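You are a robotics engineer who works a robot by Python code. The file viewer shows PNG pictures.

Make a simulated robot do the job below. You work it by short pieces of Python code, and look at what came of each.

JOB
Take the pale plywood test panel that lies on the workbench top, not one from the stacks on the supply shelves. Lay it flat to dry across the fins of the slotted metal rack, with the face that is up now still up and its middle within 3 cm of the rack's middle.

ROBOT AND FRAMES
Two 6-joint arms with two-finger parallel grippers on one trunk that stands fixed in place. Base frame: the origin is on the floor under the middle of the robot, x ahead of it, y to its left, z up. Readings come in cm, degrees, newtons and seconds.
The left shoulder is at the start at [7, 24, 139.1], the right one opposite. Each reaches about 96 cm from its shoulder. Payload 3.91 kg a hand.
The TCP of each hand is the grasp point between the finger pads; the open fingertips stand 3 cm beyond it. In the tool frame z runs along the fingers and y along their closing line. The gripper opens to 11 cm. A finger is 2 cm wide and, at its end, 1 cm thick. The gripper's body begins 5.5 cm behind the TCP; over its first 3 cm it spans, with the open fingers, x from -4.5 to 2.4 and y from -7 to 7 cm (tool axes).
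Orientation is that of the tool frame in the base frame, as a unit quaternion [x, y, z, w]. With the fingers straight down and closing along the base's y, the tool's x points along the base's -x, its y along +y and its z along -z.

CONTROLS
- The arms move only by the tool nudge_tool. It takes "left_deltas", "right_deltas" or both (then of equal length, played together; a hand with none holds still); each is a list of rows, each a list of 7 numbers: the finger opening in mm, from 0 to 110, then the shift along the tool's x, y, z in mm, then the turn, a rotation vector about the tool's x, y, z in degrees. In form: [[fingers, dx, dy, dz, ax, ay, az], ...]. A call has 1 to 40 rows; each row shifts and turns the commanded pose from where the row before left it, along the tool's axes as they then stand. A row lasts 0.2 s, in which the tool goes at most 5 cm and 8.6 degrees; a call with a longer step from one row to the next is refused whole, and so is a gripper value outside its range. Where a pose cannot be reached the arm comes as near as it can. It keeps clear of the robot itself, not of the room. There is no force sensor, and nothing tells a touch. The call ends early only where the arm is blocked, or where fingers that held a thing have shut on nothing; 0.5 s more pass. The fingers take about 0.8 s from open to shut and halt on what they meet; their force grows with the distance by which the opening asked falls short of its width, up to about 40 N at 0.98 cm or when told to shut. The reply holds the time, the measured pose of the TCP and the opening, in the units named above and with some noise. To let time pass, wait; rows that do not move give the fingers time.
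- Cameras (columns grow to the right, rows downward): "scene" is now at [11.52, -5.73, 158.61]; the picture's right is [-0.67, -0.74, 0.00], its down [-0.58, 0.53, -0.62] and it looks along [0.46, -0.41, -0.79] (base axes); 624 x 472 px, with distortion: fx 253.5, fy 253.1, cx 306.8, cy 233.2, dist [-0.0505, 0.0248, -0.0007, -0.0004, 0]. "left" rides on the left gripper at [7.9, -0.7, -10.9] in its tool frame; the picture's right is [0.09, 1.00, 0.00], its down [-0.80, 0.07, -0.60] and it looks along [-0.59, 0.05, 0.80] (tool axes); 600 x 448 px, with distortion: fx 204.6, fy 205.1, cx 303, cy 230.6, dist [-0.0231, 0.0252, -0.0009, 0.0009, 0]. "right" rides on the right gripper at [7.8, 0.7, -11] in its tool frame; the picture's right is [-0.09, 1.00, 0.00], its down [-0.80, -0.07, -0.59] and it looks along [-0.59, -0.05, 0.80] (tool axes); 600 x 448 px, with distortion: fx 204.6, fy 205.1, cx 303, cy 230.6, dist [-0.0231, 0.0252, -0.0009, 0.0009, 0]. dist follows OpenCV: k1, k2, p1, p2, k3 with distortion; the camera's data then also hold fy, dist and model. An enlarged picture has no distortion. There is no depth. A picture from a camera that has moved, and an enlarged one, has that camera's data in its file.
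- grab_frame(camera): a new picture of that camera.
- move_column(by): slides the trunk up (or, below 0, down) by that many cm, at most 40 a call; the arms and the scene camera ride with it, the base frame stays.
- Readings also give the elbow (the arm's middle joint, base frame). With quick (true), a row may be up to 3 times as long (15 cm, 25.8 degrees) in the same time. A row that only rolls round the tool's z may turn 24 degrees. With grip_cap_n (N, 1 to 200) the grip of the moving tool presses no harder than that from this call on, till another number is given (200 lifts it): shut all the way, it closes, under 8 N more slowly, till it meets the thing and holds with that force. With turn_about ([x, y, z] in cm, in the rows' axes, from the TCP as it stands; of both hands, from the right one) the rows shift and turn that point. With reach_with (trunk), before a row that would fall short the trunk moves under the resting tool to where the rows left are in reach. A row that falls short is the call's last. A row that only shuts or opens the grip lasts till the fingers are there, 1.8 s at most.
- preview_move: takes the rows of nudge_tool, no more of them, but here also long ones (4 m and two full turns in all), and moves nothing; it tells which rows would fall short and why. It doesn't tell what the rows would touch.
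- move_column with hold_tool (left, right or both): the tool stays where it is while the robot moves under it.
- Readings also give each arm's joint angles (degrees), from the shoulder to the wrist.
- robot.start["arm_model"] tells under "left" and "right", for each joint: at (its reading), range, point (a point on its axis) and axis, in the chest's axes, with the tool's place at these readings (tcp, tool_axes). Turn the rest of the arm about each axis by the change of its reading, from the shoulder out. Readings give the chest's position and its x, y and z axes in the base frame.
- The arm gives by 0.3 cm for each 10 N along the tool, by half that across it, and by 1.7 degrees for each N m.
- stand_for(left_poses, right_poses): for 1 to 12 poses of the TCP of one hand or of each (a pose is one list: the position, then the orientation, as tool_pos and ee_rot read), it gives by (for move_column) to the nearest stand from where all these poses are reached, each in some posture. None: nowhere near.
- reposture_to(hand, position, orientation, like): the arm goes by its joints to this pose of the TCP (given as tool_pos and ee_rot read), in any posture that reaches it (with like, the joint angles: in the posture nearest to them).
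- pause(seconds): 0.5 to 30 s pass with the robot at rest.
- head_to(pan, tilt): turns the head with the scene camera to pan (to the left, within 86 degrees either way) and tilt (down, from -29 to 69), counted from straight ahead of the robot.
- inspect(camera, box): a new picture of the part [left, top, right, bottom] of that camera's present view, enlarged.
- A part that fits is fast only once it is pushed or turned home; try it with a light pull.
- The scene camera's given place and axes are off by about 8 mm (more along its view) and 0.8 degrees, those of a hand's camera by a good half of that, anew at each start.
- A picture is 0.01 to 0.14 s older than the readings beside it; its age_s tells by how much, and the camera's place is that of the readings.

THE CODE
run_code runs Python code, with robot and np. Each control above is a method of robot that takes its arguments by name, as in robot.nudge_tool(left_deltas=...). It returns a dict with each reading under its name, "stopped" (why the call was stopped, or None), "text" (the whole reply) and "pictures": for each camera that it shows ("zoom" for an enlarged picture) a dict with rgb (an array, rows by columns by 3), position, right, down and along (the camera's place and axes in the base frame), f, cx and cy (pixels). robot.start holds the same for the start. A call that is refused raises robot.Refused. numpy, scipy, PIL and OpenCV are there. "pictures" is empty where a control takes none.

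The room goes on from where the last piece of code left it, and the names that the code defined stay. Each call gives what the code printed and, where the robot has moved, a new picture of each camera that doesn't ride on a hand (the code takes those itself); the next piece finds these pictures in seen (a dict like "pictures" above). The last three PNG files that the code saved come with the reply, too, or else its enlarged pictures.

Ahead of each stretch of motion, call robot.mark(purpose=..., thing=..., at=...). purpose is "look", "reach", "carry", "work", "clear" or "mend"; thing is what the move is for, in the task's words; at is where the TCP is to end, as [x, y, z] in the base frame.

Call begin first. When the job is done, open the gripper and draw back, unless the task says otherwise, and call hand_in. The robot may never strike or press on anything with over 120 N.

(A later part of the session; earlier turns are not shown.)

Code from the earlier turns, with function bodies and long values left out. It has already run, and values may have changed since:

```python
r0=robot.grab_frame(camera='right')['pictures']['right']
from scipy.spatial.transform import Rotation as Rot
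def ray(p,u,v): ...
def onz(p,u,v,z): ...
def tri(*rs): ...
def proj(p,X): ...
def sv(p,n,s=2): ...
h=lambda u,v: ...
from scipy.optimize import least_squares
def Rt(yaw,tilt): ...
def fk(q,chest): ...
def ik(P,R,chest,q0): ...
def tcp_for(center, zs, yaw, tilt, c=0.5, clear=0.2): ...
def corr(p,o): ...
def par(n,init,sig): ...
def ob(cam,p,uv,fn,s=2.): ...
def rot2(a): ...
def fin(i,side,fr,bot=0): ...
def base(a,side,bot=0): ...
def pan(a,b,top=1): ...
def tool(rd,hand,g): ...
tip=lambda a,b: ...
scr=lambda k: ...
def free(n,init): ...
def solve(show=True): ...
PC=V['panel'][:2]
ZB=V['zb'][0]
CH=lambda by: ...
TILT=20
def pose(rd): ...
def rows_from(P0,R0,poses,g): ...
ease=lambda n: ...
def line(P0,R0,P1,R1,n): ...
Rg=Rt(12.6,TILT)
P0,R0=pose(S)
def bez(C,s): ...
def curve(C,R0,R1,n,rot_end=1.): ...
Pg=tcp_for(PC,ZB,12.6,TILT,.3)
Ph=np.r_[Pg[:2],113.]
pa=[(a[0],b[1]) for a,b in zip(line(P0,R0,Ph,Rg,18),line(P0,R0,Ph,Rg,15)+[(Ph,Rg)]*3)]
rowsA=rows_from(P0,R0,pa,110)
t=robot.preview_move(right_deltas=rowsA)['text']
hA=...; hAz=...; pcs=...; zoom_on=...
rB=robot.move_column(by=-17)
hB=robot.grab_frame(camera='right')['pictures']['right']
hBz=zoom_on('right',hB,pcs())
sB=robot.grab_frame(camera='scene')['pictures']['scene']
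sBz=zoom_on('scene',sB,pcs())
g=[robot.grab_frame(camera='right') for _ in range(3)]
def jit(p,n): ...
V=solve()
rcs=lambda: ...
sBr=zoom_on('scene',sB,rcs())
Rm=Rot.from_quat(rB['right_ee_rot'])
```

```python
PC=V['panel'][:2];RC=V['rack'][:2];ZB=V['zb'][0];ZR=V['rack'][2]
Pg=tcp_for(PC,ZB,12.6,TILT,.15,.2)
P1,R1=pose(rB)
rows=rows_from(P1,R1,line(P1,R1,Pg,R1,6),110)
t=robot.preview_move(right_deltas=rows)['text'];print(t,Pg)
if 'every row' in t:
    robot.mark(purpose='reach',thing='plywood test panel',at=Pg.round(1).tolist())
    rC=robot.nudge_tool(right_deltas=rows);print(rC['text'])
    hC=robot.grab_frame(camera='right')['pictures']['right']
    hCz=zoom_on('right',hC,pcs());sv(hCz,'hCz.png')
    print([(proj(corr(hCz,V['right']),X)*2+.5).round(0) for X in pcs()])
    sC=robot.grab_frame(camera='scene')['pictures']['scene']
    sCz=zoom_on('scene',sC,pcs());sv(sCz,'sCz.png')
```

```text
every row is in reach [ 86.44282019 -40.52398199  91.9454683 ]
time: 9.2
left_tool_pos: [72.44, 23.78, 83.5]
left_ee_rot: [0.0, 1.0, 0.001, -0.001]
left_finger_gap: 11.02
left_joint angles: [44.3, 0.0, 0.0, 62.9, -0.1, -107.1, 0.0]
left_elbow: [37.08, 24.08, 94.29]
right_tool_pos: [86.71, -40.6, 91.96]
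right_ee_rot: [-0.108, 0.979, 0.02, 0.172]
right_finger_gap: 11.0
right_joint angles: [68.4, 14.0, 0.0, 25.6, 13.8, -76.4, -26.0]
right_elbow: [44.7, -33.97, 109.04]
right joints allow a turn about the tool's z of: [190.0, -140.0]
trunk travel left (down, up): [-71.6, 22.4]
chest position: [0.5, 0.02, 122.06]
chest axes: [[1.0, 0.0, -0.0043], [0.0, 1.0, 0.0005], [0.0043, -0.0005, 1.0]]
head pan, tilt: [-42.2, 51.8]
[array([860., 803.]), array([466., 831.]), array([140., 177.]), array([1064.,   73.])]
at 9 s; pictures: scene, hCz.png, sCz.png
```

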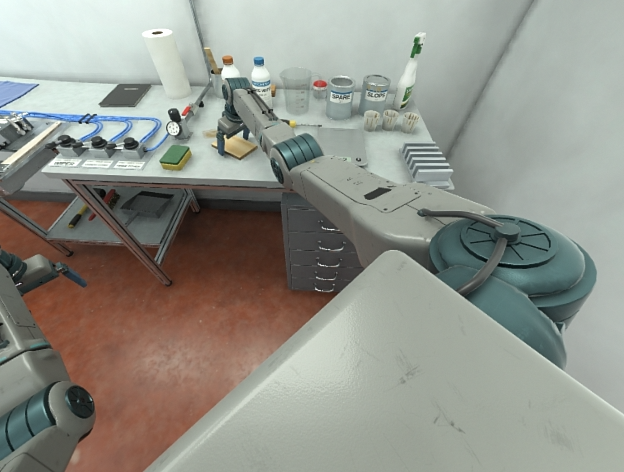

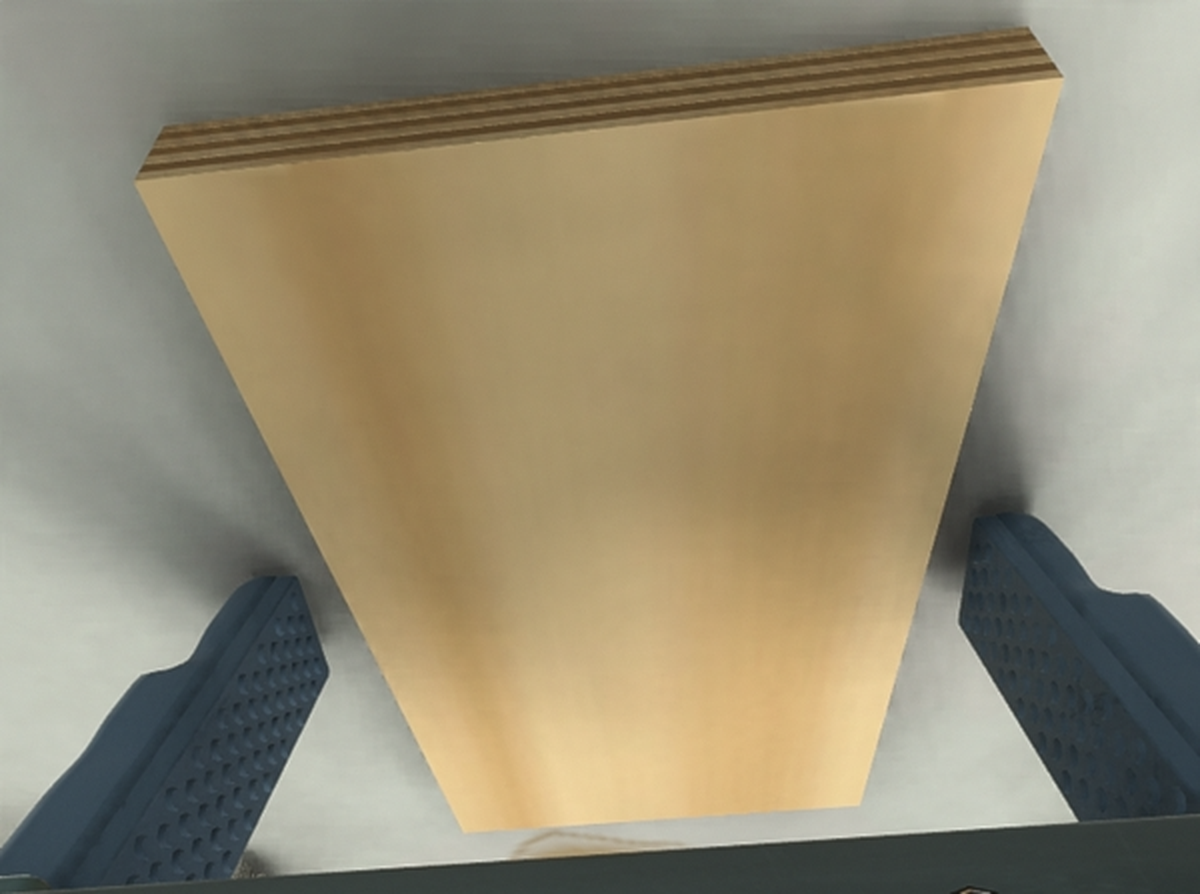

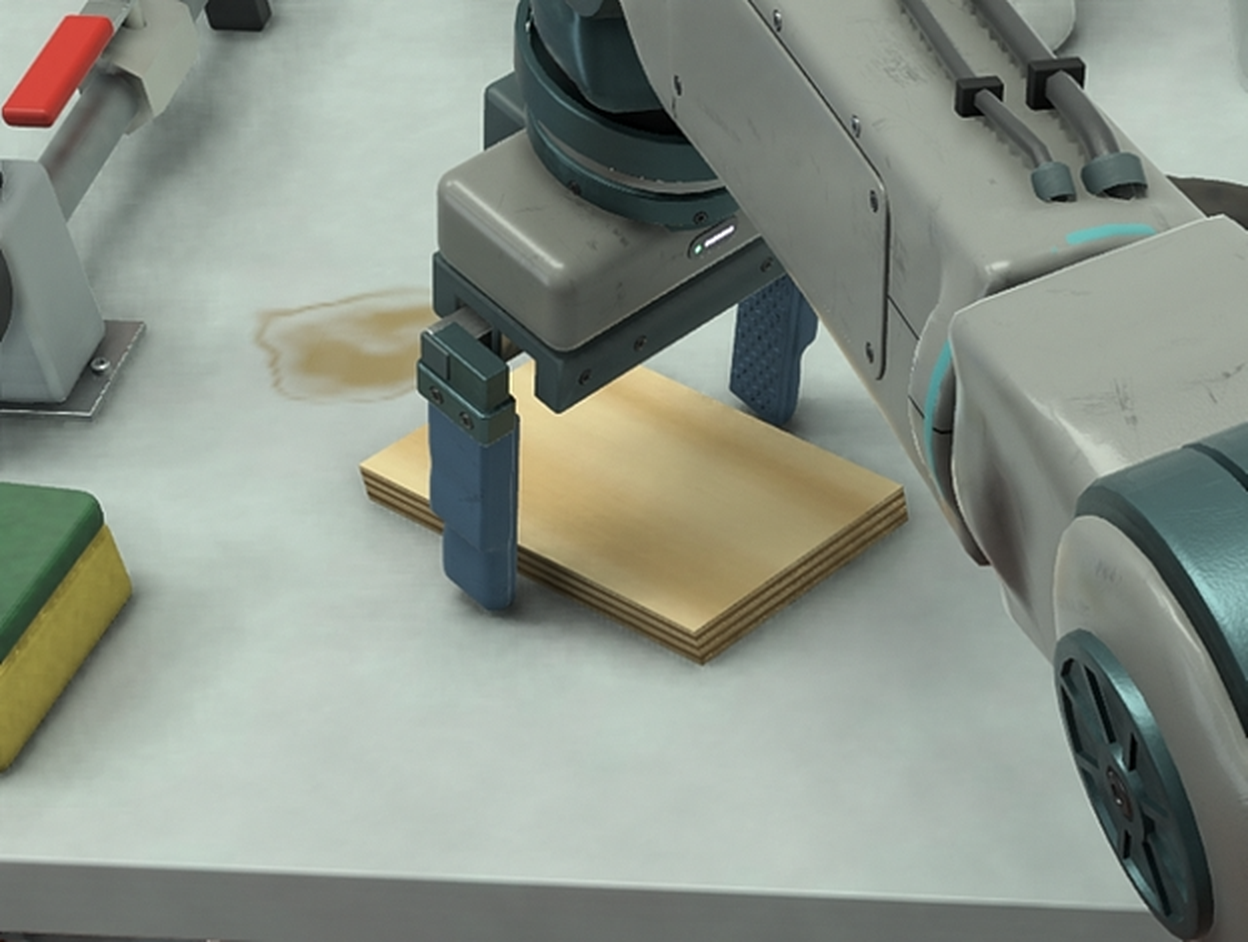

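```python
robot.mark(purpose='reach',thing='plywood test panel',at=Pg.round(1).tolist())
rD=robot.nudge_tool(right_deltas=[[0,0,0,0,0,0,0]],grip_cap_n=30);print(rD['text'])
hD=robot.grab_frame(camera='right')['pictures']['right']
hDz=zoom_on('right',hC,pcs());sv(hDz,'hDz.png')
sDz=zoom_on('scene',sC,pcs());sv(sDz,'sDz.png')
```

```text
time: 10.3
left_tool_pos: [72.44, 23.78, 83.49]
left_ee_rot: [0.0, 1.0, 0.001, -0.001]
left_finger_gap: 11.02
left_joint angles: [44.3, 0.0, 0.0, 62.9, -0.1, -107.1, 0.0]
left_elbow: [37.08, 24.08, 94.29]
right_tool_pos: [86.53, -40.82, 92.0]
right_ee_rot: [-0.109, 0.979, 0.017, 0.172]
right_finger_gap: 8.92
right_joint angles: [68.1, 14.1, 0.0, 26.3, 13.7, -76.7, -26.0]
right_elbow: [44.51, -34.09, 109.33]
right joints allow a turn about the tool's z of: [190.0, -140.0]
trunk travel left (down, up): [-71.6, 22.4]
chest position: [0.51, 0.01, 122.06]
chest axes: [[1.0, 0.0, -0.0044], [0.0, 1.0, 0.0005], [0.0044, -0.0005, 1.0]]
head pan, tilt: [-42.2, 51.8]
at 10 s; pictures: scene, hDz.png, sDz.png
```

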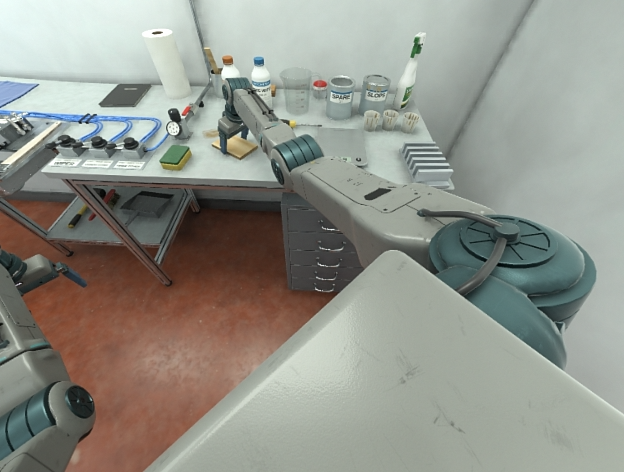

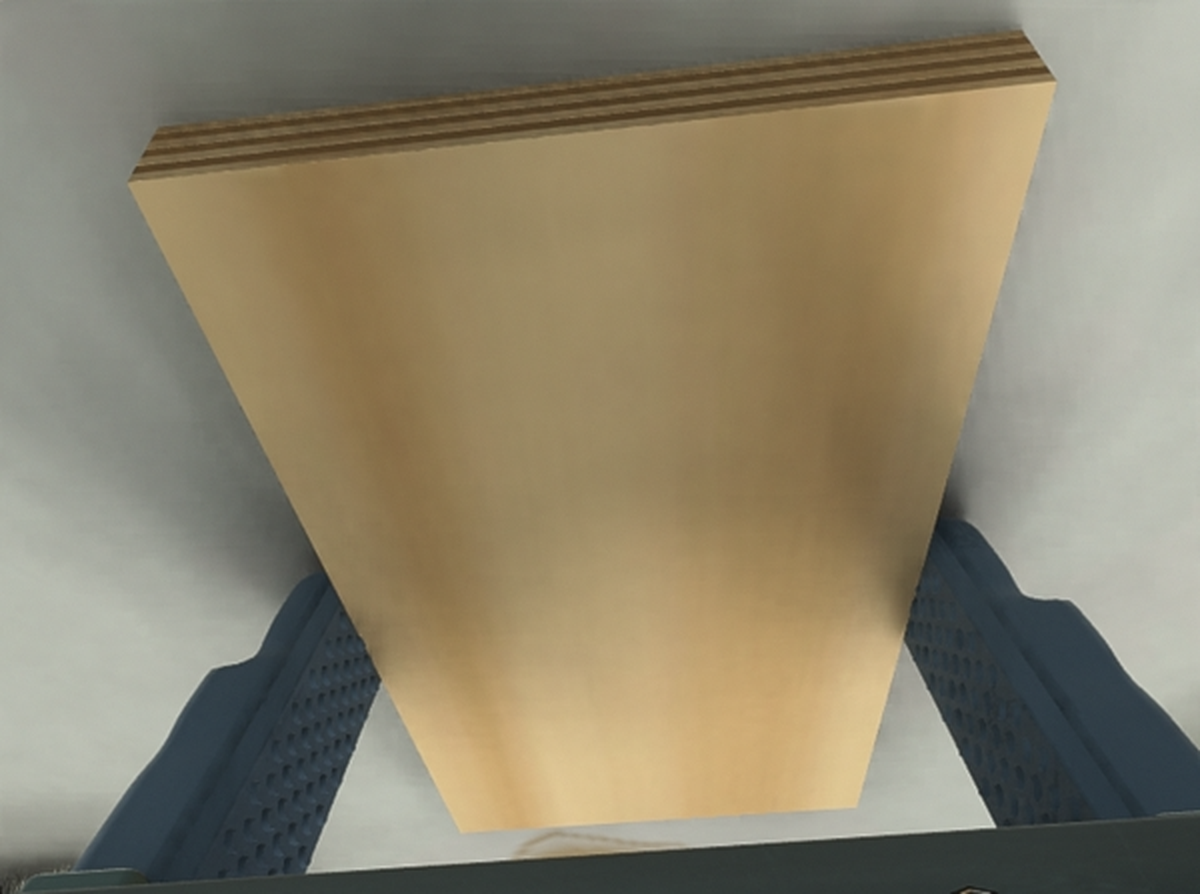

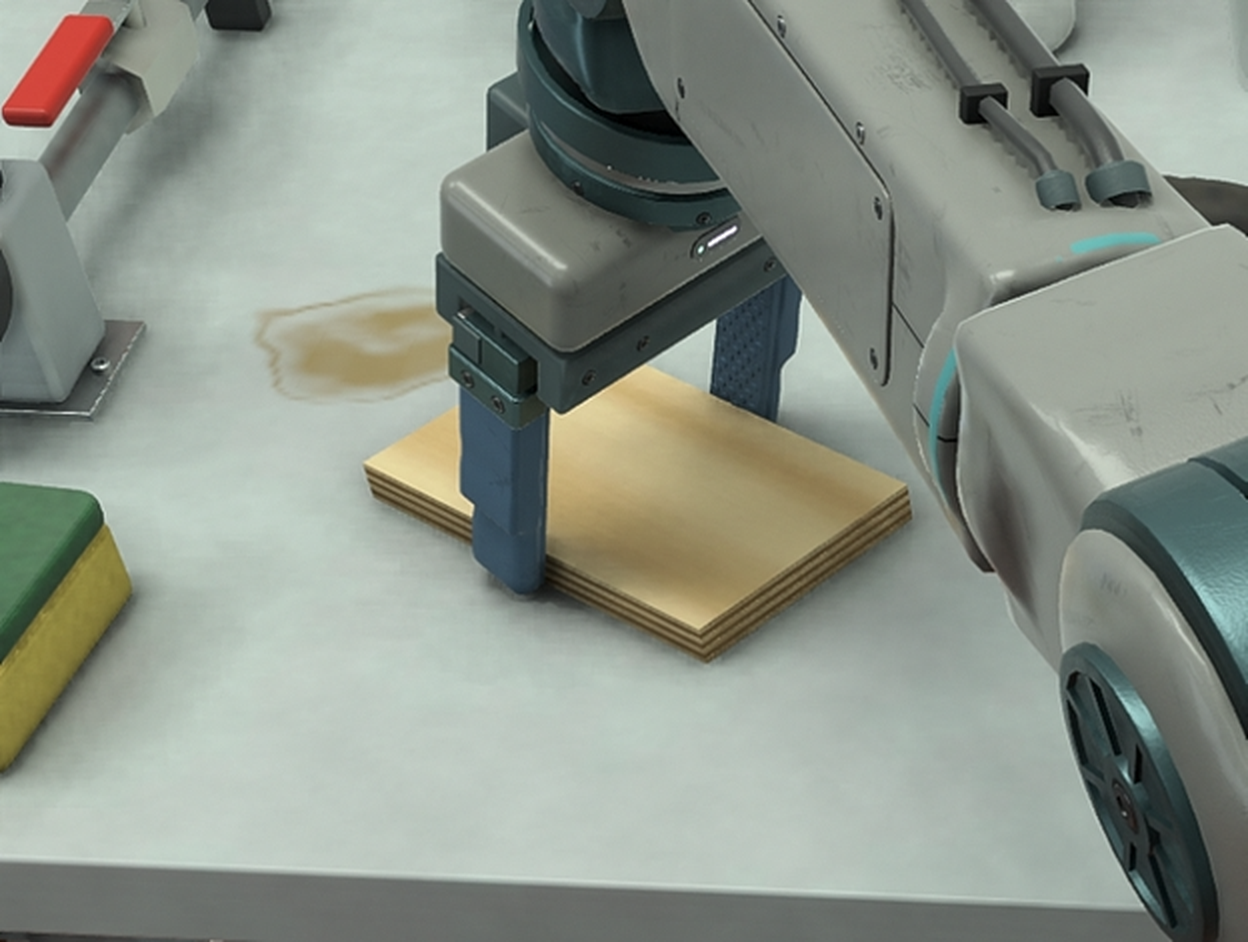

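```python
Pp=tcp_for(RC+[.6,0],ZR,-39.9,TILT,.1,.25)
robot.mark(purpose='carry',thing='plywood test panel',at=Pp.round(1).tolist())
rE=robot.move_column(by=22.3);print(rE['text'])
hE=robot.grab_frame(camera='right')['pictures']['right']
hEz=zoom_on('right',hC,pcs());sv(hEz,'hEz.png')
sBc=corr(sB,V['scene']);sBrc=corr(sBr,V['scene'])
print('cups',onz(sBrc,*h(365,190),ZB).round(1),onz(sBrc,*h(140,162),ZB).round(1),onz(sBc,370,128,ZB).round(1),'jug',onz(sBc,297,108,ZB).round(1),'tins',onz(sBc,339,113,ZB).round(1))
```

```text
time: 13.8
left_tool_pos: [72.45, 23.88, 105.64]
left_ee_rot: [0.0, 1.0, 0.001, -0.001]
left_finger_gap: 11.02
left_joint angles: [44.2, 0.0, 0.0, 63.0, -0.1, -107.1, 0.0]
left_elbow: [36.82, 24.32, 116.17]
right_tool_pos: [86.73, -40.58, 114.08]
right_ee_rot: [-0.109, 0.979, 0.018, 0.172]
right_finger_gap: 8.92
right_joint angles: [68.0, 14.0, 0.0, 26.5, 13.8, -76.7, -26.0]
right_elbow: [44.69, -33.97, 131.21]
trunk travel left (down, up): [-93.9, 0.1]
chest position: [0.66, -0.1, 144.28]
chest axes: [[1.0, 0.0, -0.005], [0.0, 1.0, 0.0007], [0.005, -0.0007, 1.0]]
head pan, tilt: [-42.2, 51.8]
cups [ 52.1 -97.1  88.6] [ 58.2 -92.7  88.6] [ 63.2 -87.9  88.6] jug [ 94.3 -76.5  88.6] tins [ 79.4 -87.3  88.6]
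at 14 s; pictures: scene, hEz.png
```

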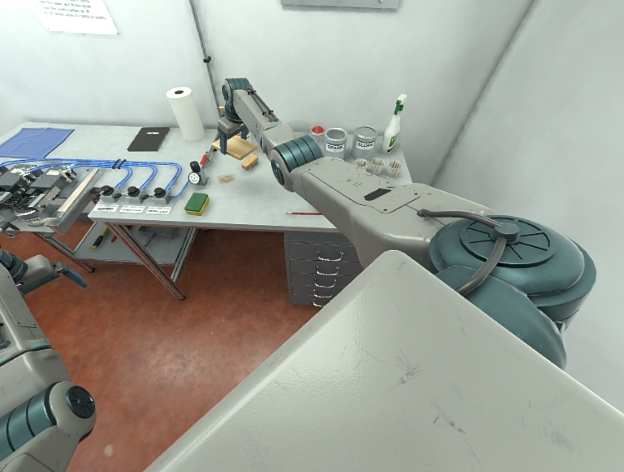

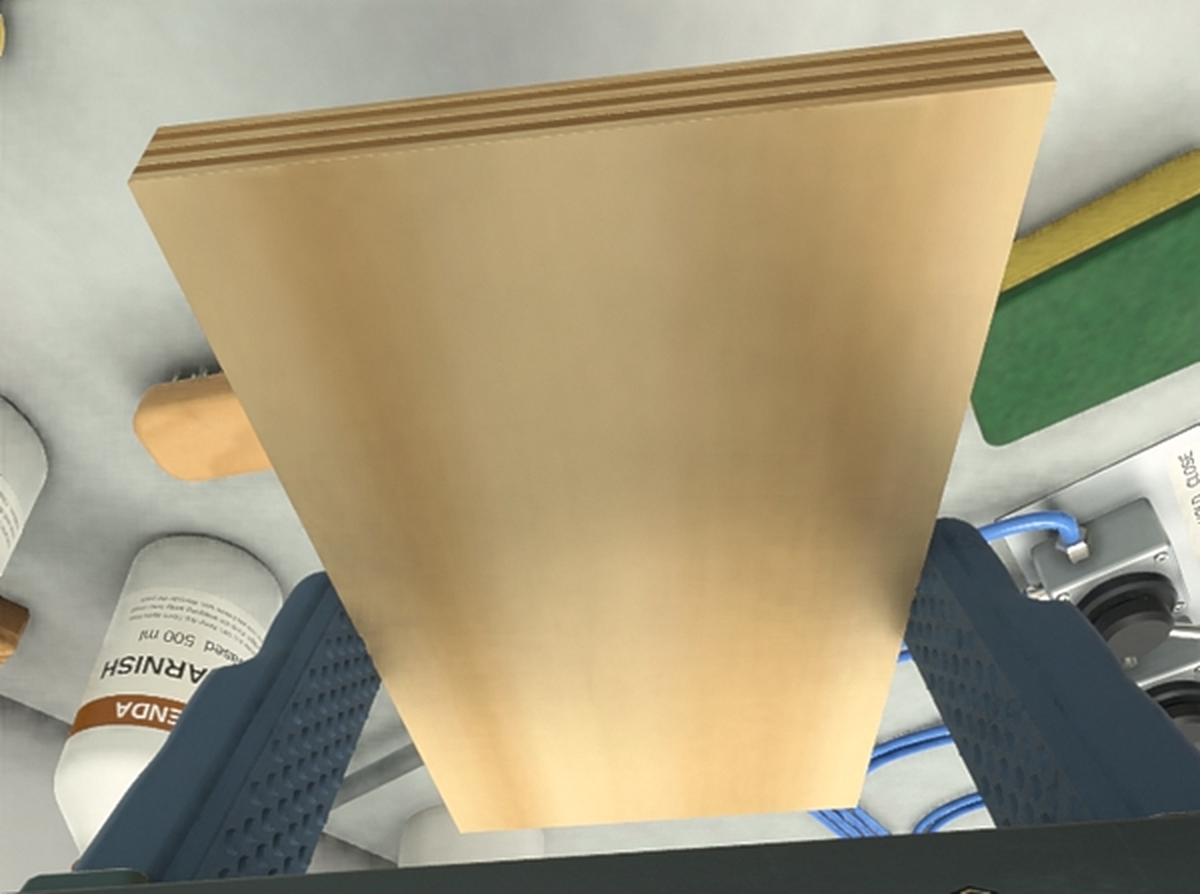

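```python
L_,W_,T_=V['panel'][3:]
def fitpanel(p,cam,obs,x0):
    pc=corr(p,V[cam])
    def f(x):
        R=Rot.from_euler('ZYX',x[3:],degrees=True)
        return np.ravel([proj(pc,x[:3]+R.apply([a*L_/2,b*W_/2,t*T_]))-h(*uv) for uv,(a,b,t) in obs])
    s=least_squares(f,x0);return s.x,np.abs(s.fun).max()
oE=[((858,807),(1,1,1)),((461,833),(1,-1,1)),((129,183),(-1,-1,1)),((1056,80),(-1,1,1)),((158,127),(-1,-1,0)),((1022,30),(-1,1,0))]
xD,e=fitpanel(hDz,'right',oE,[87,-40,88.6,12,0,0]);print(xD.round(2),e)
xE,e=fitpanel(hEz,'right',oE,[87,-40,110.6,12,0,0]);print(xE.round(2),e)
PE,RE=pose(rE);PD,RD=pose(rD)
off=(RE.inv().apply(xE[:3]-PE)+RD.inv().apply(xD[:3]-PD))/2;print('bottom middle in tool',off)
Rp=Rot.from_euler('z',V['rack'][3]-xE[3],degrees=True)*RE
chest=np.array(rE['chest position'])
def plan(dx,pre):
    Pp=np.r_[RC+[dx,0],ZR]-Rp.apply(off)
    Pq=Pp+pre
    pc=curve([PE,Pp+[20,13,10],Pq],RE,Rp,26)
    return Pp,Pq,pc,curve([Pq,Pp+[0,0,.7],Pp],Rp,Rp,5)
for dx,pre in ((0,[1.5,0,1.5]),(.5,[1,0,1.5]),(.5,[1.5,0,1.5]),(.5,[1.5,0,2.]),(.5,[1.5,0,2.5]),(.5,[1.5,0,3.]),(.5,[0,0,1.5])):
    Pp,Pq,pc,pd=plan(dx,np.array(pre))
    q,e=ik(Pq,Rp,chest,[-30,75,0,72,80,-38,26])
    print(dx,pre,Pq.round(1),q.round(0),robot.preview_move(right_deltas=rows_from(PE,RE,pc+pd,0))['text'][:80])
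```

```text
[ 87.11 -40.6   88.58  12.7   -0.06   0.2 ] 1.1713525280836734
[ 87.3  -40.43 110.84  12.74  -0.11   0.22] 1.1713547648093368
bottom middle in tool [0.57042548 0.06928586 3.33572392]
0 [1.5, 0, 1.5] [ 36.7 -81.2  98.4] [-31.  77.   0.  71.  79. -39.  25.] every row is in reach
0.5 [1, 0, 1.5] [ 36.7 -81.2  98.4] [-31.  77.   0.  71.  79. -39.  25.] every row is in reach
0.5 [1.5, 0, 1.5] [ 37.2 -81.2  98.4] [-28.  76.   0.  71.  77. -41.  24.] every row is in reach
0.5 [1.5, 0, 2.0] [ 37.2 -81.2  98.9] [-30.  78.   0.  71.  79. -40.  25.] every row is in reach
0.5 [1.5, 0, 2.5] [ 37.2 -81.2  99.4] [-32.  79.   0.  72.  81. -38.  25.] every row is in reach
0.5 [1.5, 0, 3.0] [ 37.2 -81.2  99.9] [-34.  81.   0.  73.  83. -37.  26.] every row is in reach
0.5 [0, 0, 1.5] [ 35.7 -81.2  98.4] [-37.  81.   0.  72.  83. -34.  26.] every row is in reach
at 14 s; pictures: scene
```

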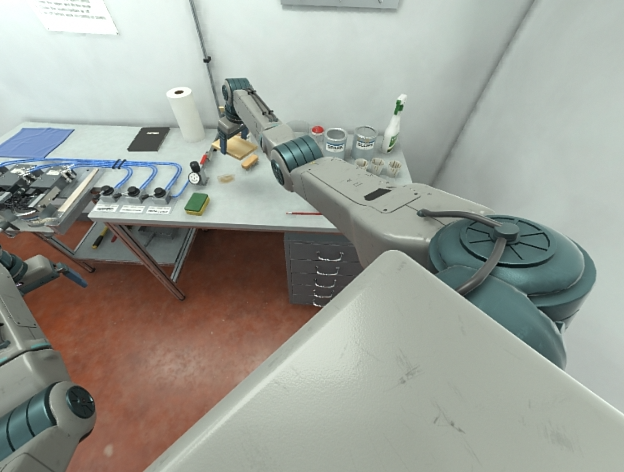

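```python
Pp,Pq,pc,pd=plan(.3,np.array([1.2,0,1.8]))
rows=rows_from(PE,RE,pc,0)
t=robot.preview_move(right_deltas=rows)['text'];print(t,Pq)
if 'every row' in t:
    robot.mark(purpose='carry',thing='plywood test panel',at=Pp.round(1).tolist())
    rF=robot.nudge_tool(right_deltas=rows);print(rF['text'])
    hF=robot.grab_frame(camera='right')['pictures']['right']
    hFp=robot.inspect(camera='right',box=[130,30,460,276])['pictures']['zoom'];sv(hFp,'hFp.png')
    print([(proj(corr(hFp,V['right']),X)*2+.5).round(0) for X in rcs()])
    sF=robot.grab_frame(camera='scene')['pictures']['scene']
    sFz=zoom_on('scene',sF,rcs());sv(sFz,'sFz.png')
    print([(proj(corr(sFz,V['scene']),X)*2+.5).round(0) for X in rcs()])
```

```text
every row is in reach [ 36.71366189 -81.23151749  98.68533187]
time: 20.1
left_tool_pos: [72.34, 23.92, 105.89]
left_ee_rot: [0.0, 1.0, 0.001, -0.001]
left_finger_gap: 11.02
left_joint angles: [44.4, 0.1, 0.0, 62.5, 0.1, -106.8, 0.0]
left_elbow: [36.89, 23.96, 116.39]
right_tool_pos: [36.53, -81.03, 98.85]
right_ee_rot: [0.336, 0.926, -0.06, 0.162]
right_finger_gap: 8.92
right_joint angles: [-37.5, 82.4, 0.0, 73.4, 83.7, -33.6, 27.6]
right_elbow: [5.14, -64.6, 138.72]
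right joints allow a turn about the tool's z of: [140.0, -200.0]
trunk travel left (down, up): [-93.9, 0.1]
chest position: [0.37, -0.28, 144.31]
chest axes: [[1.0, 0.0, -0.0027], [0.0, 1.0, 0.0021], [0.0027, -0.0021, 1.0]]
head pan, tilt: [-42.2, 51.8]
[array([ 969., -140.]), array([ 55., -14.]), array([446., 718.]), array([809., 690.])]
[array([522., 660.]), array([858., 651.]), array([706., 303.]), array([400., 310.])]
at 20 s; pictures: scene, hFp.png, sFz.png
```

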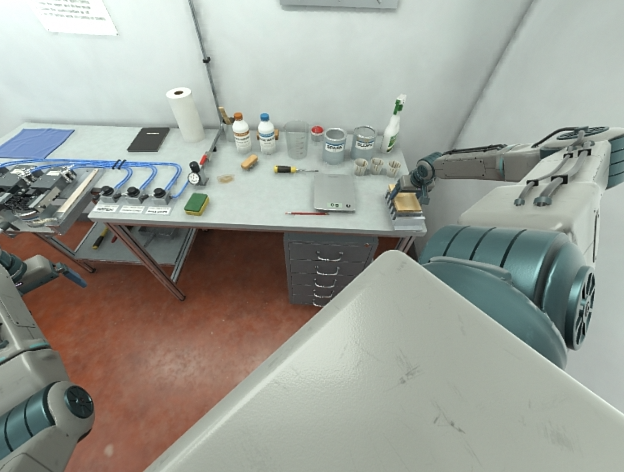

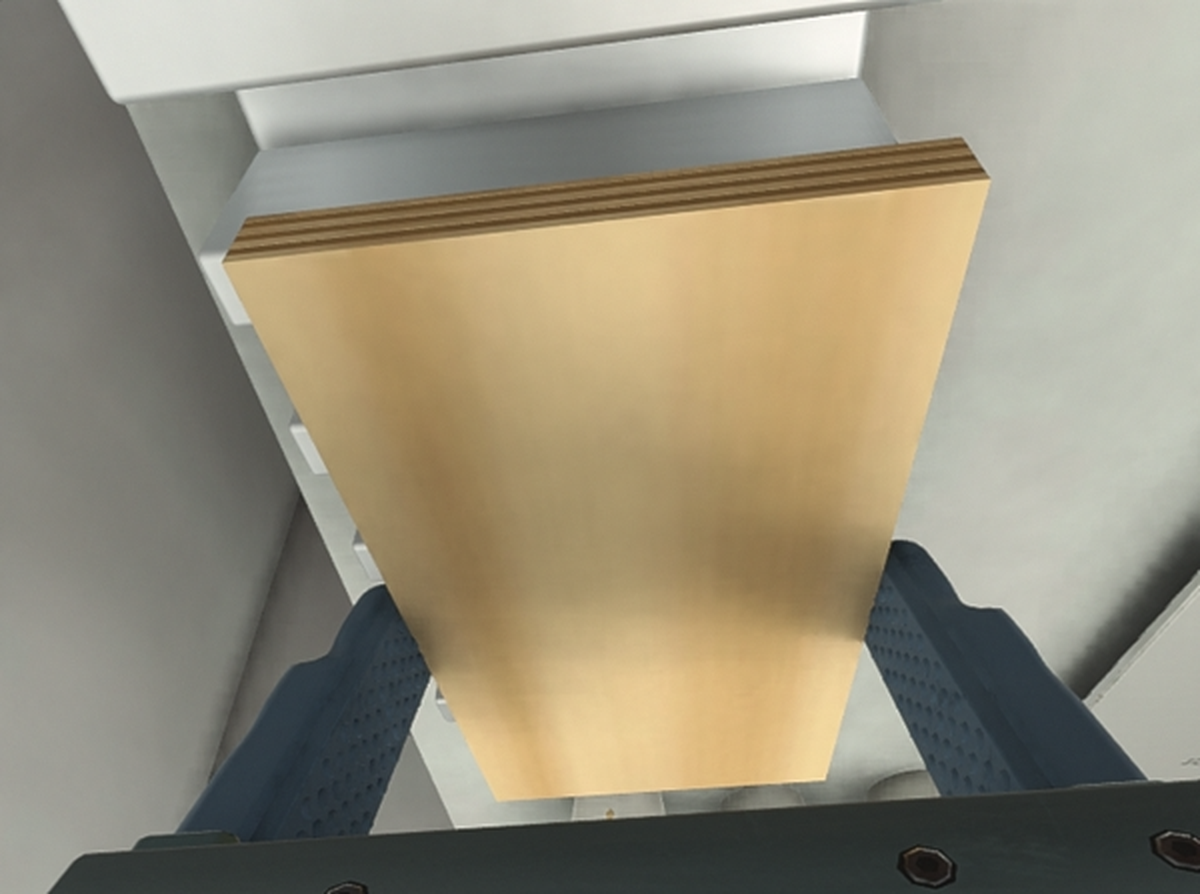

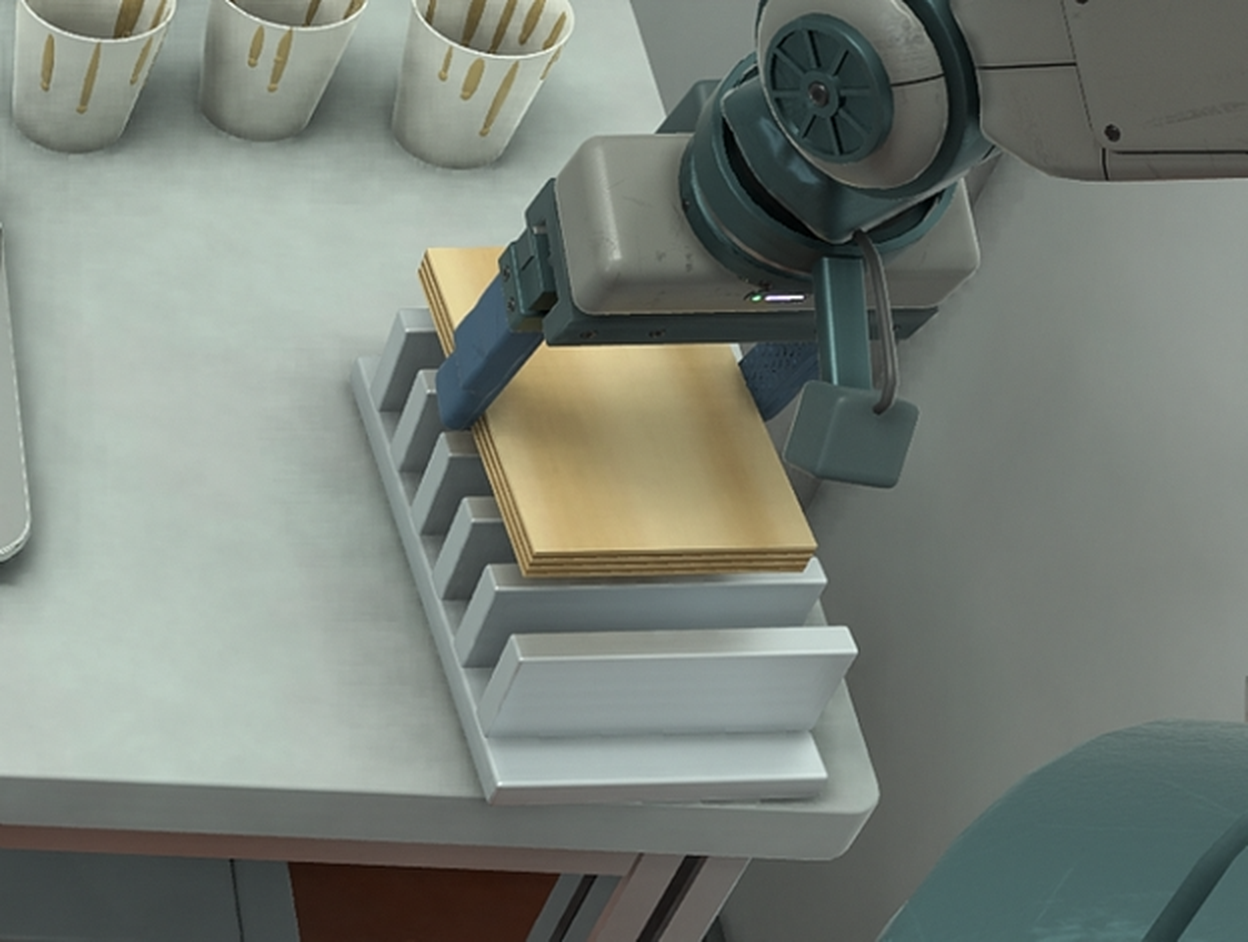

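```python
hFq=robot.inspect(camera='right',box=[110,0,450,254])['pictures']['zoom'];sv(hFq,'hFq.png')
for k in ((0,-1,1),(0,1,1),(0,-1,-1),(0,1,-1),(1,-1,-1),(1,-1,1),(2,-1,-1),(2,-1,1),(3,-1,-1),(3,-1,1),(1,-1,-1,1),(1,1,-1,1)):
    print(k,(proj(corr(hFq,V['right']),fin(*k)(V))*2+.5).round(0))
oF=[((825,780),(1,1,1)),((498,801),(1,-1,1)),((223,262),(-1,-1,1)),((991,178),(-1,1,1)),((247,218),(-1,-1,0)),((963,138),(-1,1,0))]
xF,e=fitpanel(hFp,'right',oF,[37,-81,95.6,-40,0,0]);print(xF.round(2),e)
```

```text
(0, -1, 1) [178. 190.]
(0, 1, 1) [987.  86.]
(0, -1, -1) [122.  87.]
(0, 1, -1) [1010.  -36.]
(1, -1, -1) [261. 346.]
(1, -1, 1) [295. 410.]
(2, -1, -1) [350. 512.]
(2, -1, 1) [373. 556.]
(3, -1, -1) [412. 628.]
(3, -1, 1) [429. 660.]
(1, -1, -1, 1) [322. 243.]
(1, 1, -1, 1) [899. 171.]
[ 36.99 -81.48  95.47 -39.99  -0.13   0.35] 0.2811843786718953
at 20 s; pictures: hFq.png
```

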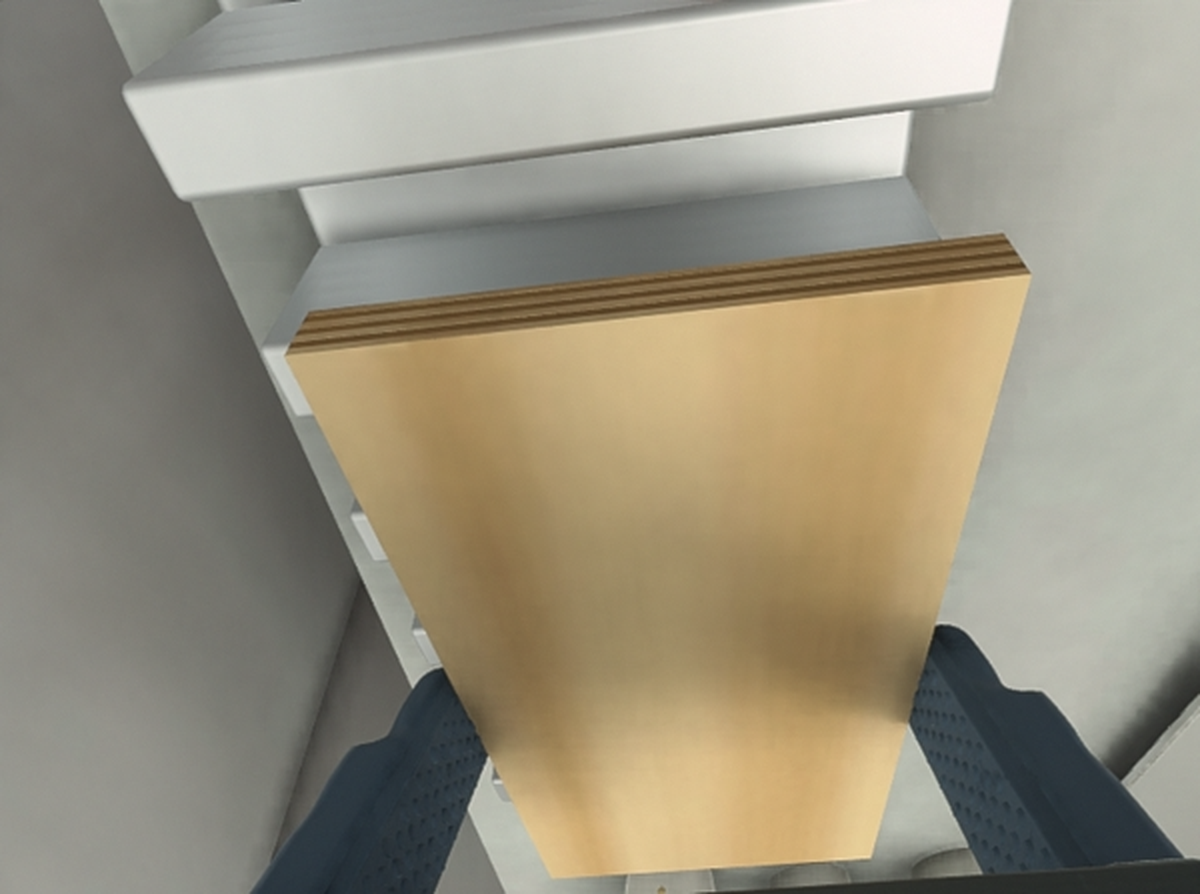

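```python
PF,RF=pose(rF)
Pt=PF+[-.95,-.08,-1.9]
rows=rows_from(PF,RF,curve([PF,Pt+[0,0,.7],Pt],RF,RF,6),0)
t=robot.preview_move(right_deltas=rows)['text'];print(t,Pt)
if 'every row' in t:
    robot.mark(purpose='carry',thing='plywood test panel',at=Pt.round(1).tolist())
    rG=robot.nudge_tool(right_deltas=rows);print(rG['text'])
    hGq=robot.inspect(camera='right',box=[90,20,470,304])['pictures']['zoom'];sv(hGq,'hGq.png')
    for k in ((0,-1,1),(0,1,1),(0,-1,-1),(0,1,-1),(1,-1,-1),(1,1,-1)):
        print(k,(proj(corr(hGq,V['right']),fin(*k)(V))*2+.5).round(0))
    sGz=zoom_on('scene',sF,rcs());sv(sGz,'sGz.png')
```

```text
every row is in reach [ 35.58 -81.11  96.95]
time: 21.7
left_tool_pos: [72.43, 23.91, 105.78]
left_ee_rot: [0.0, 1.0, 0.001, -0.001]
left_finger_gap: 11.02
left_joint angles: [44.4, 0.1, 0.0, 62.4, 0.1, -106.8, 0.0]
left_elbow: [36.89, 23.96, 116.39]
right_tool_pos: [35.47, -81.14, 97.01]
right_ee_rot: [0.335, 0.926, -0.06, 0.162]
right_finger_gap: 8.92
right_joint angles: [-34.1, 78.1, 0.0, 72.2, 79.7, -35.6, 26.1]
right_elbow: [3.78, -64.22, 136.41]
right joints allow a turn about the tool's z of: [140.0, -190.0]
trunk travel left (down, up): [-93.9, 0.1]
chest position: [0.33, -0.26, 144.17]
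chest axes: [[1.0, 0.0, -0.0024], [0.0, 1.0, 0.0013], [0.0024, -0.0013, 1.0]]
head pan, tilt: [-42.2, 51.8]
(0, -1, 1) [272. 214.]
(0, 1, 1) [1023.  126.]
(0, -1, -1) [226. 129.]
(0, 1, -1) [1053.   24.]
(1, -1, -1) [340. 341.]
(1, 1, -1) [979. 274.]
at 22 s; pictures: scene, hGq.png, sGz.png
```

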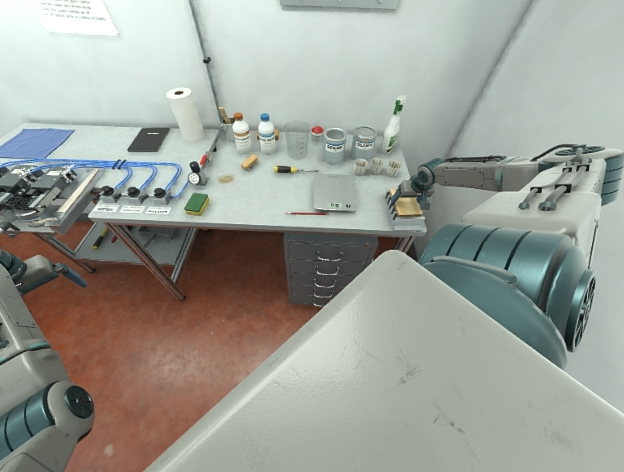

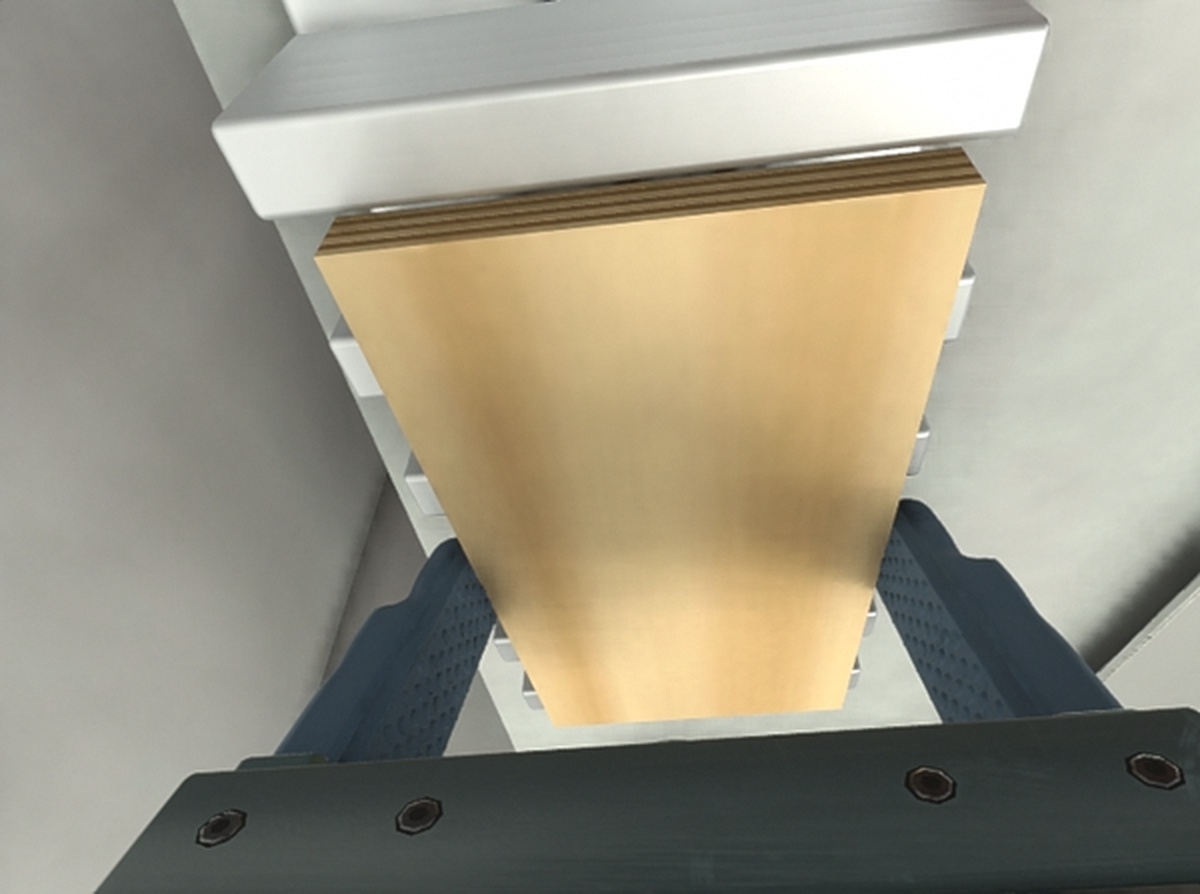

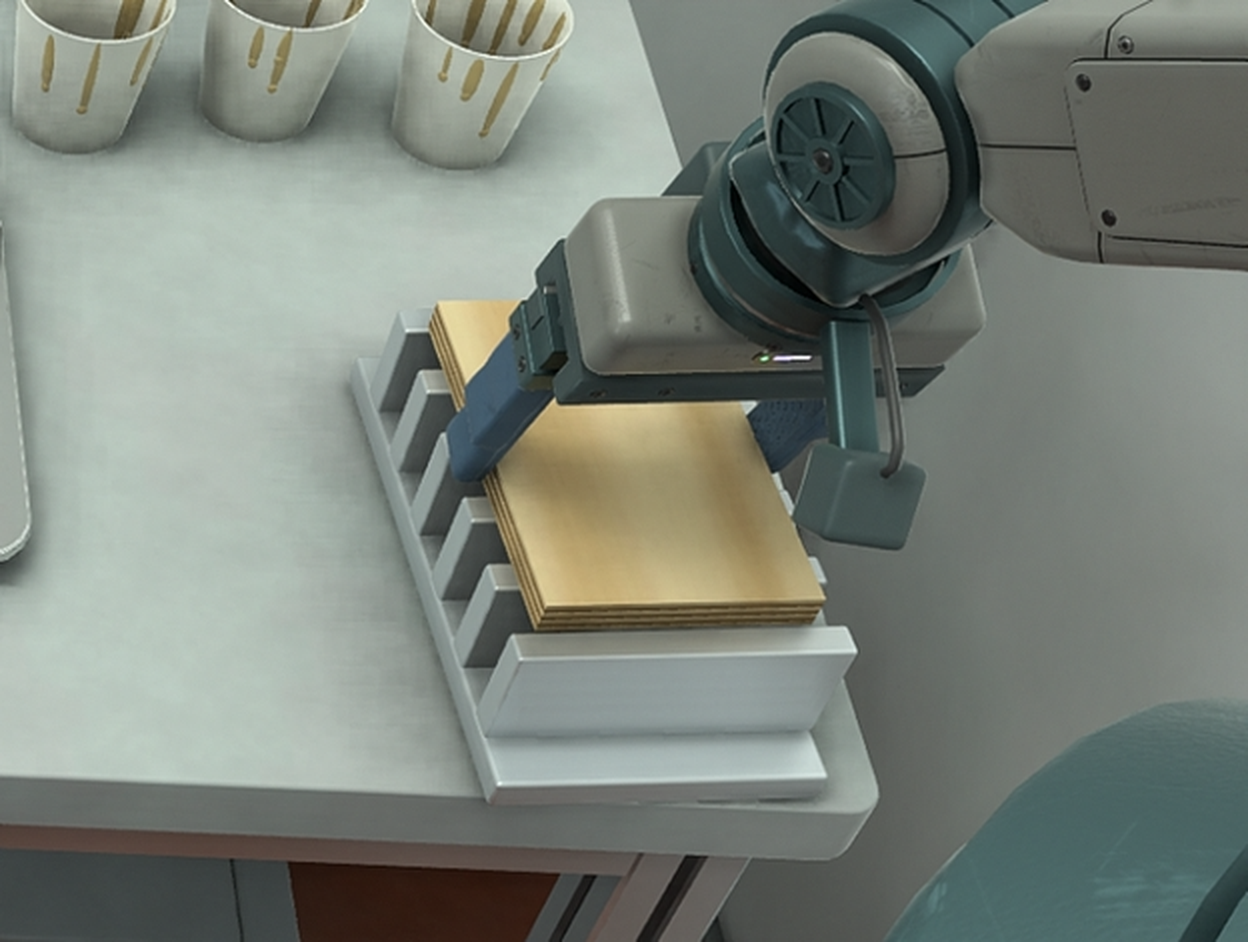

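```python
PG,RG=pose(rG)
Pend=PG+[14,2,10]
pr=curve([PG,PG+[2.3,-1.9,4.2],Pend],RG,RG,11)
rows=[[110,0,0,0,0,0,0]]+rows_from(PG,RG,pr,110)
u,v=rot2(-39.9);print([(round(float((P-PG)@v),1),round(float((P-PG)[2]),1)) for P,R in pr])
t=robot.preview_move(right_deltas=rows)['text'];print(t)
if 'every row' in t:
    robot.mark(purpose='clear',thing='plywood test panel',at=Pend.round(1).tolist())
    rH=robot.nudge_tool(right_deltas=rows);print(rH['text'])
    sHz=zoom_on('scene',sF,rcs());sv(sHz,'sHz.png')
    hH=robot.grab_frame(camera='right')['pictures']['right'];sv(hH,'hH.png')
```

```text
[(0.0, 0.3), (0.2, 1.1), (0.7, 2.3), (1.8, 3.7), (3.2, 5.1), (4.9, 6.5), (6.6, 7.7), (8.2, 8.7), (9.4, 9.4), (10.2, 9.8), (10.5, 10.0)]
every row is in reach
time: 25.4
left_tool_pos: [72.48, 23.85, 105.76]
left_ee_rot: [0.0, 1.0, 0.001, -0.001]
left_finger_gap: 11.02
left_joint angles: [44.4, 0.1, 0.0, 62.6, 0.0, -106.9, 0.0]
left_elbow: [36.89, 23.96, 116.39]
right_tool_pos: [49.64, -79.26, 106.6]
right_ee_rot: [0.336, 0.926, -0.056, 0.162]
right_finger_gap: 11.0
right_joint angles: [6.6, 65.1, 0.0, 68.3, 57.4, -68.4, 21.8]
right_elbow: [11.07, -61.33, 127.7]
right joints allow a turn about the tool's z of: [150.0, -190.0]
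trunk travel left (down, up): [-93.9, 0.1]
chest position: [0.45, -0.35, 144.32]
chest axes: [[1.0, 0.0, -0.003], [0.0, 1.0, 0.0018], [0.003, -0.0018, 1.0]]
head pan, tilt: [-42.2, 51.8]
at 25 s; pictures: scene, sHz.png, hH.png
```

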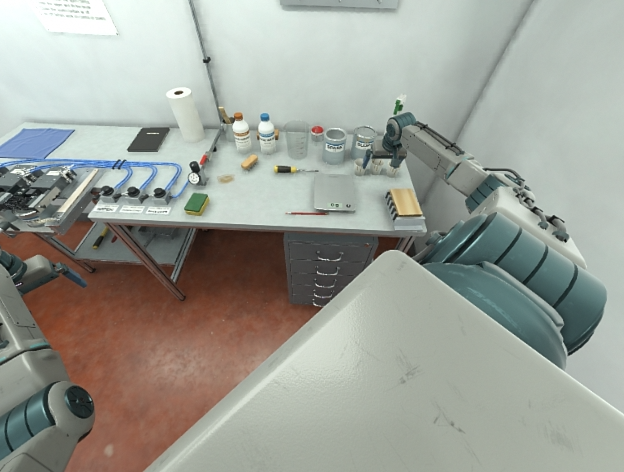

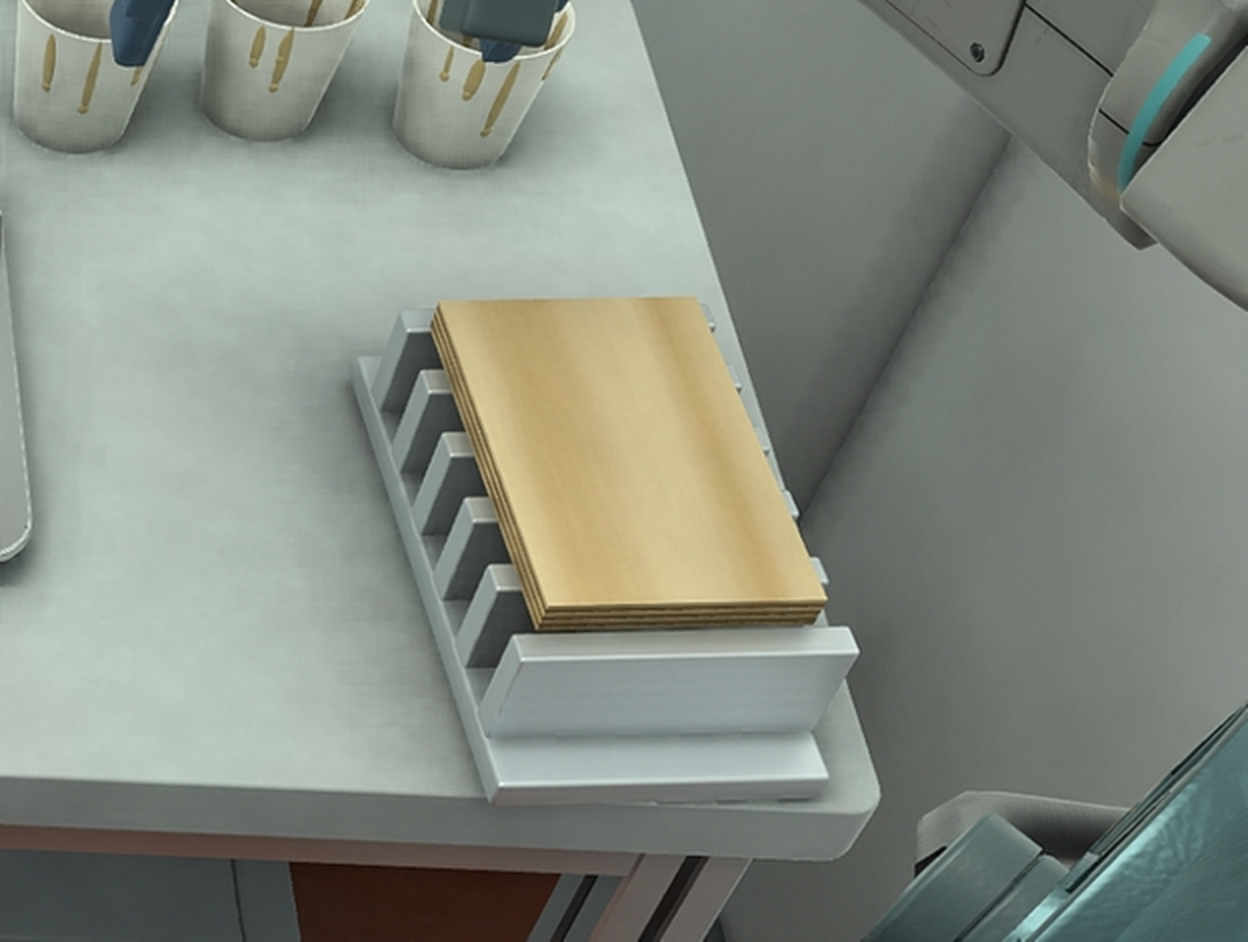

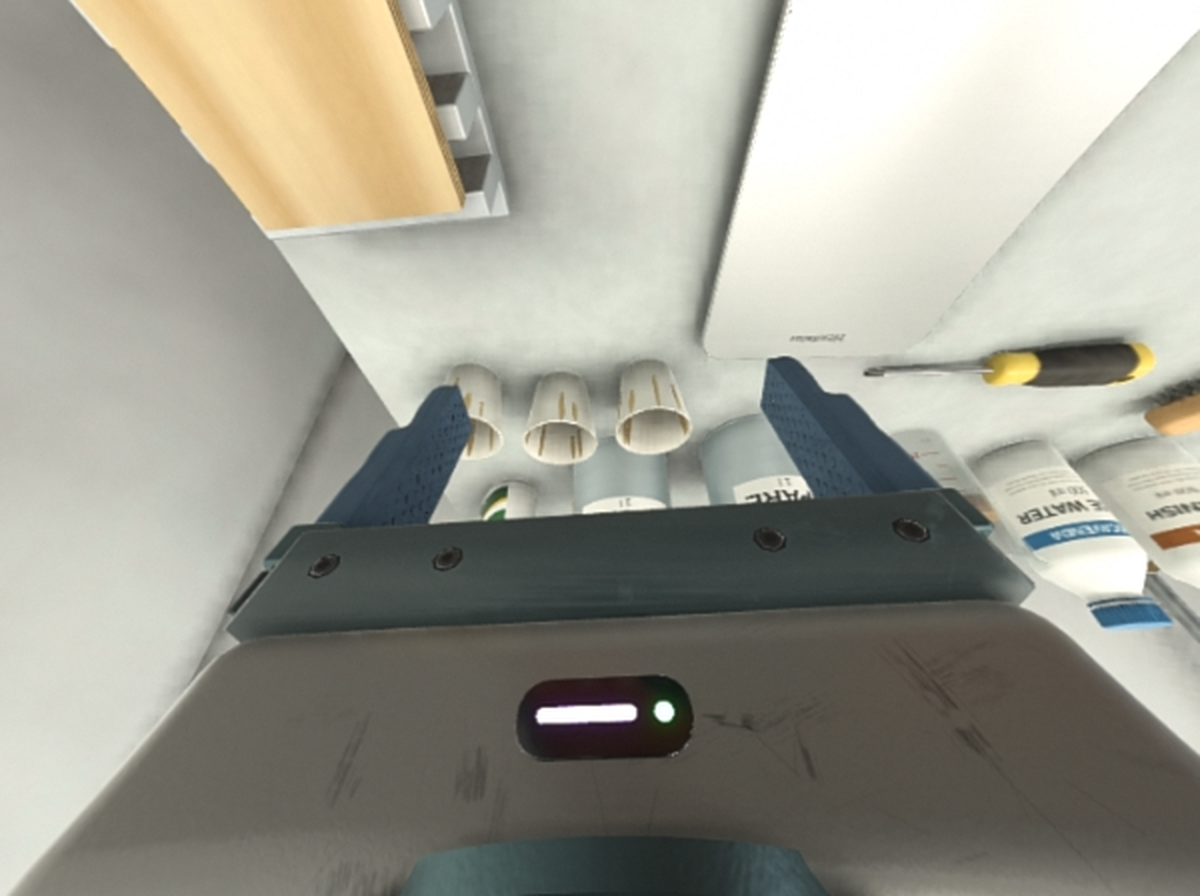

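```python
c=corr(sHz,V['scene'])
Pn=np.array([onz(c,*h(*uv),ZR+T_) for uv in [(547,606),(827,599),(696,297),(440,302)]])
Rk=np.array([onz(c,*h(*uv),ZR) for uv in [(522,660),(860,651),(707,304),(400,311)]])
print(Pn.mean(0).round(2),Rk.mean(0).round(2),RC.round(2),np.linalg.norm((Pn.mean(0)-Rk.mean(0))[:2]).round(2),np.linalg.norm(Pn-np.roll(Pn,1,0),axis=1).round(2))
```

```text
[ 35.96 -81.61  94.68] [ 35.72 -81.56  93.55] [ 35.71 -81.57] 0.25 [13.95  9.02 13.93  8.97]
at 25 s; pictures: none, as the robot has not moved
```

Request:
hand_in()

```text
Handed in.
```

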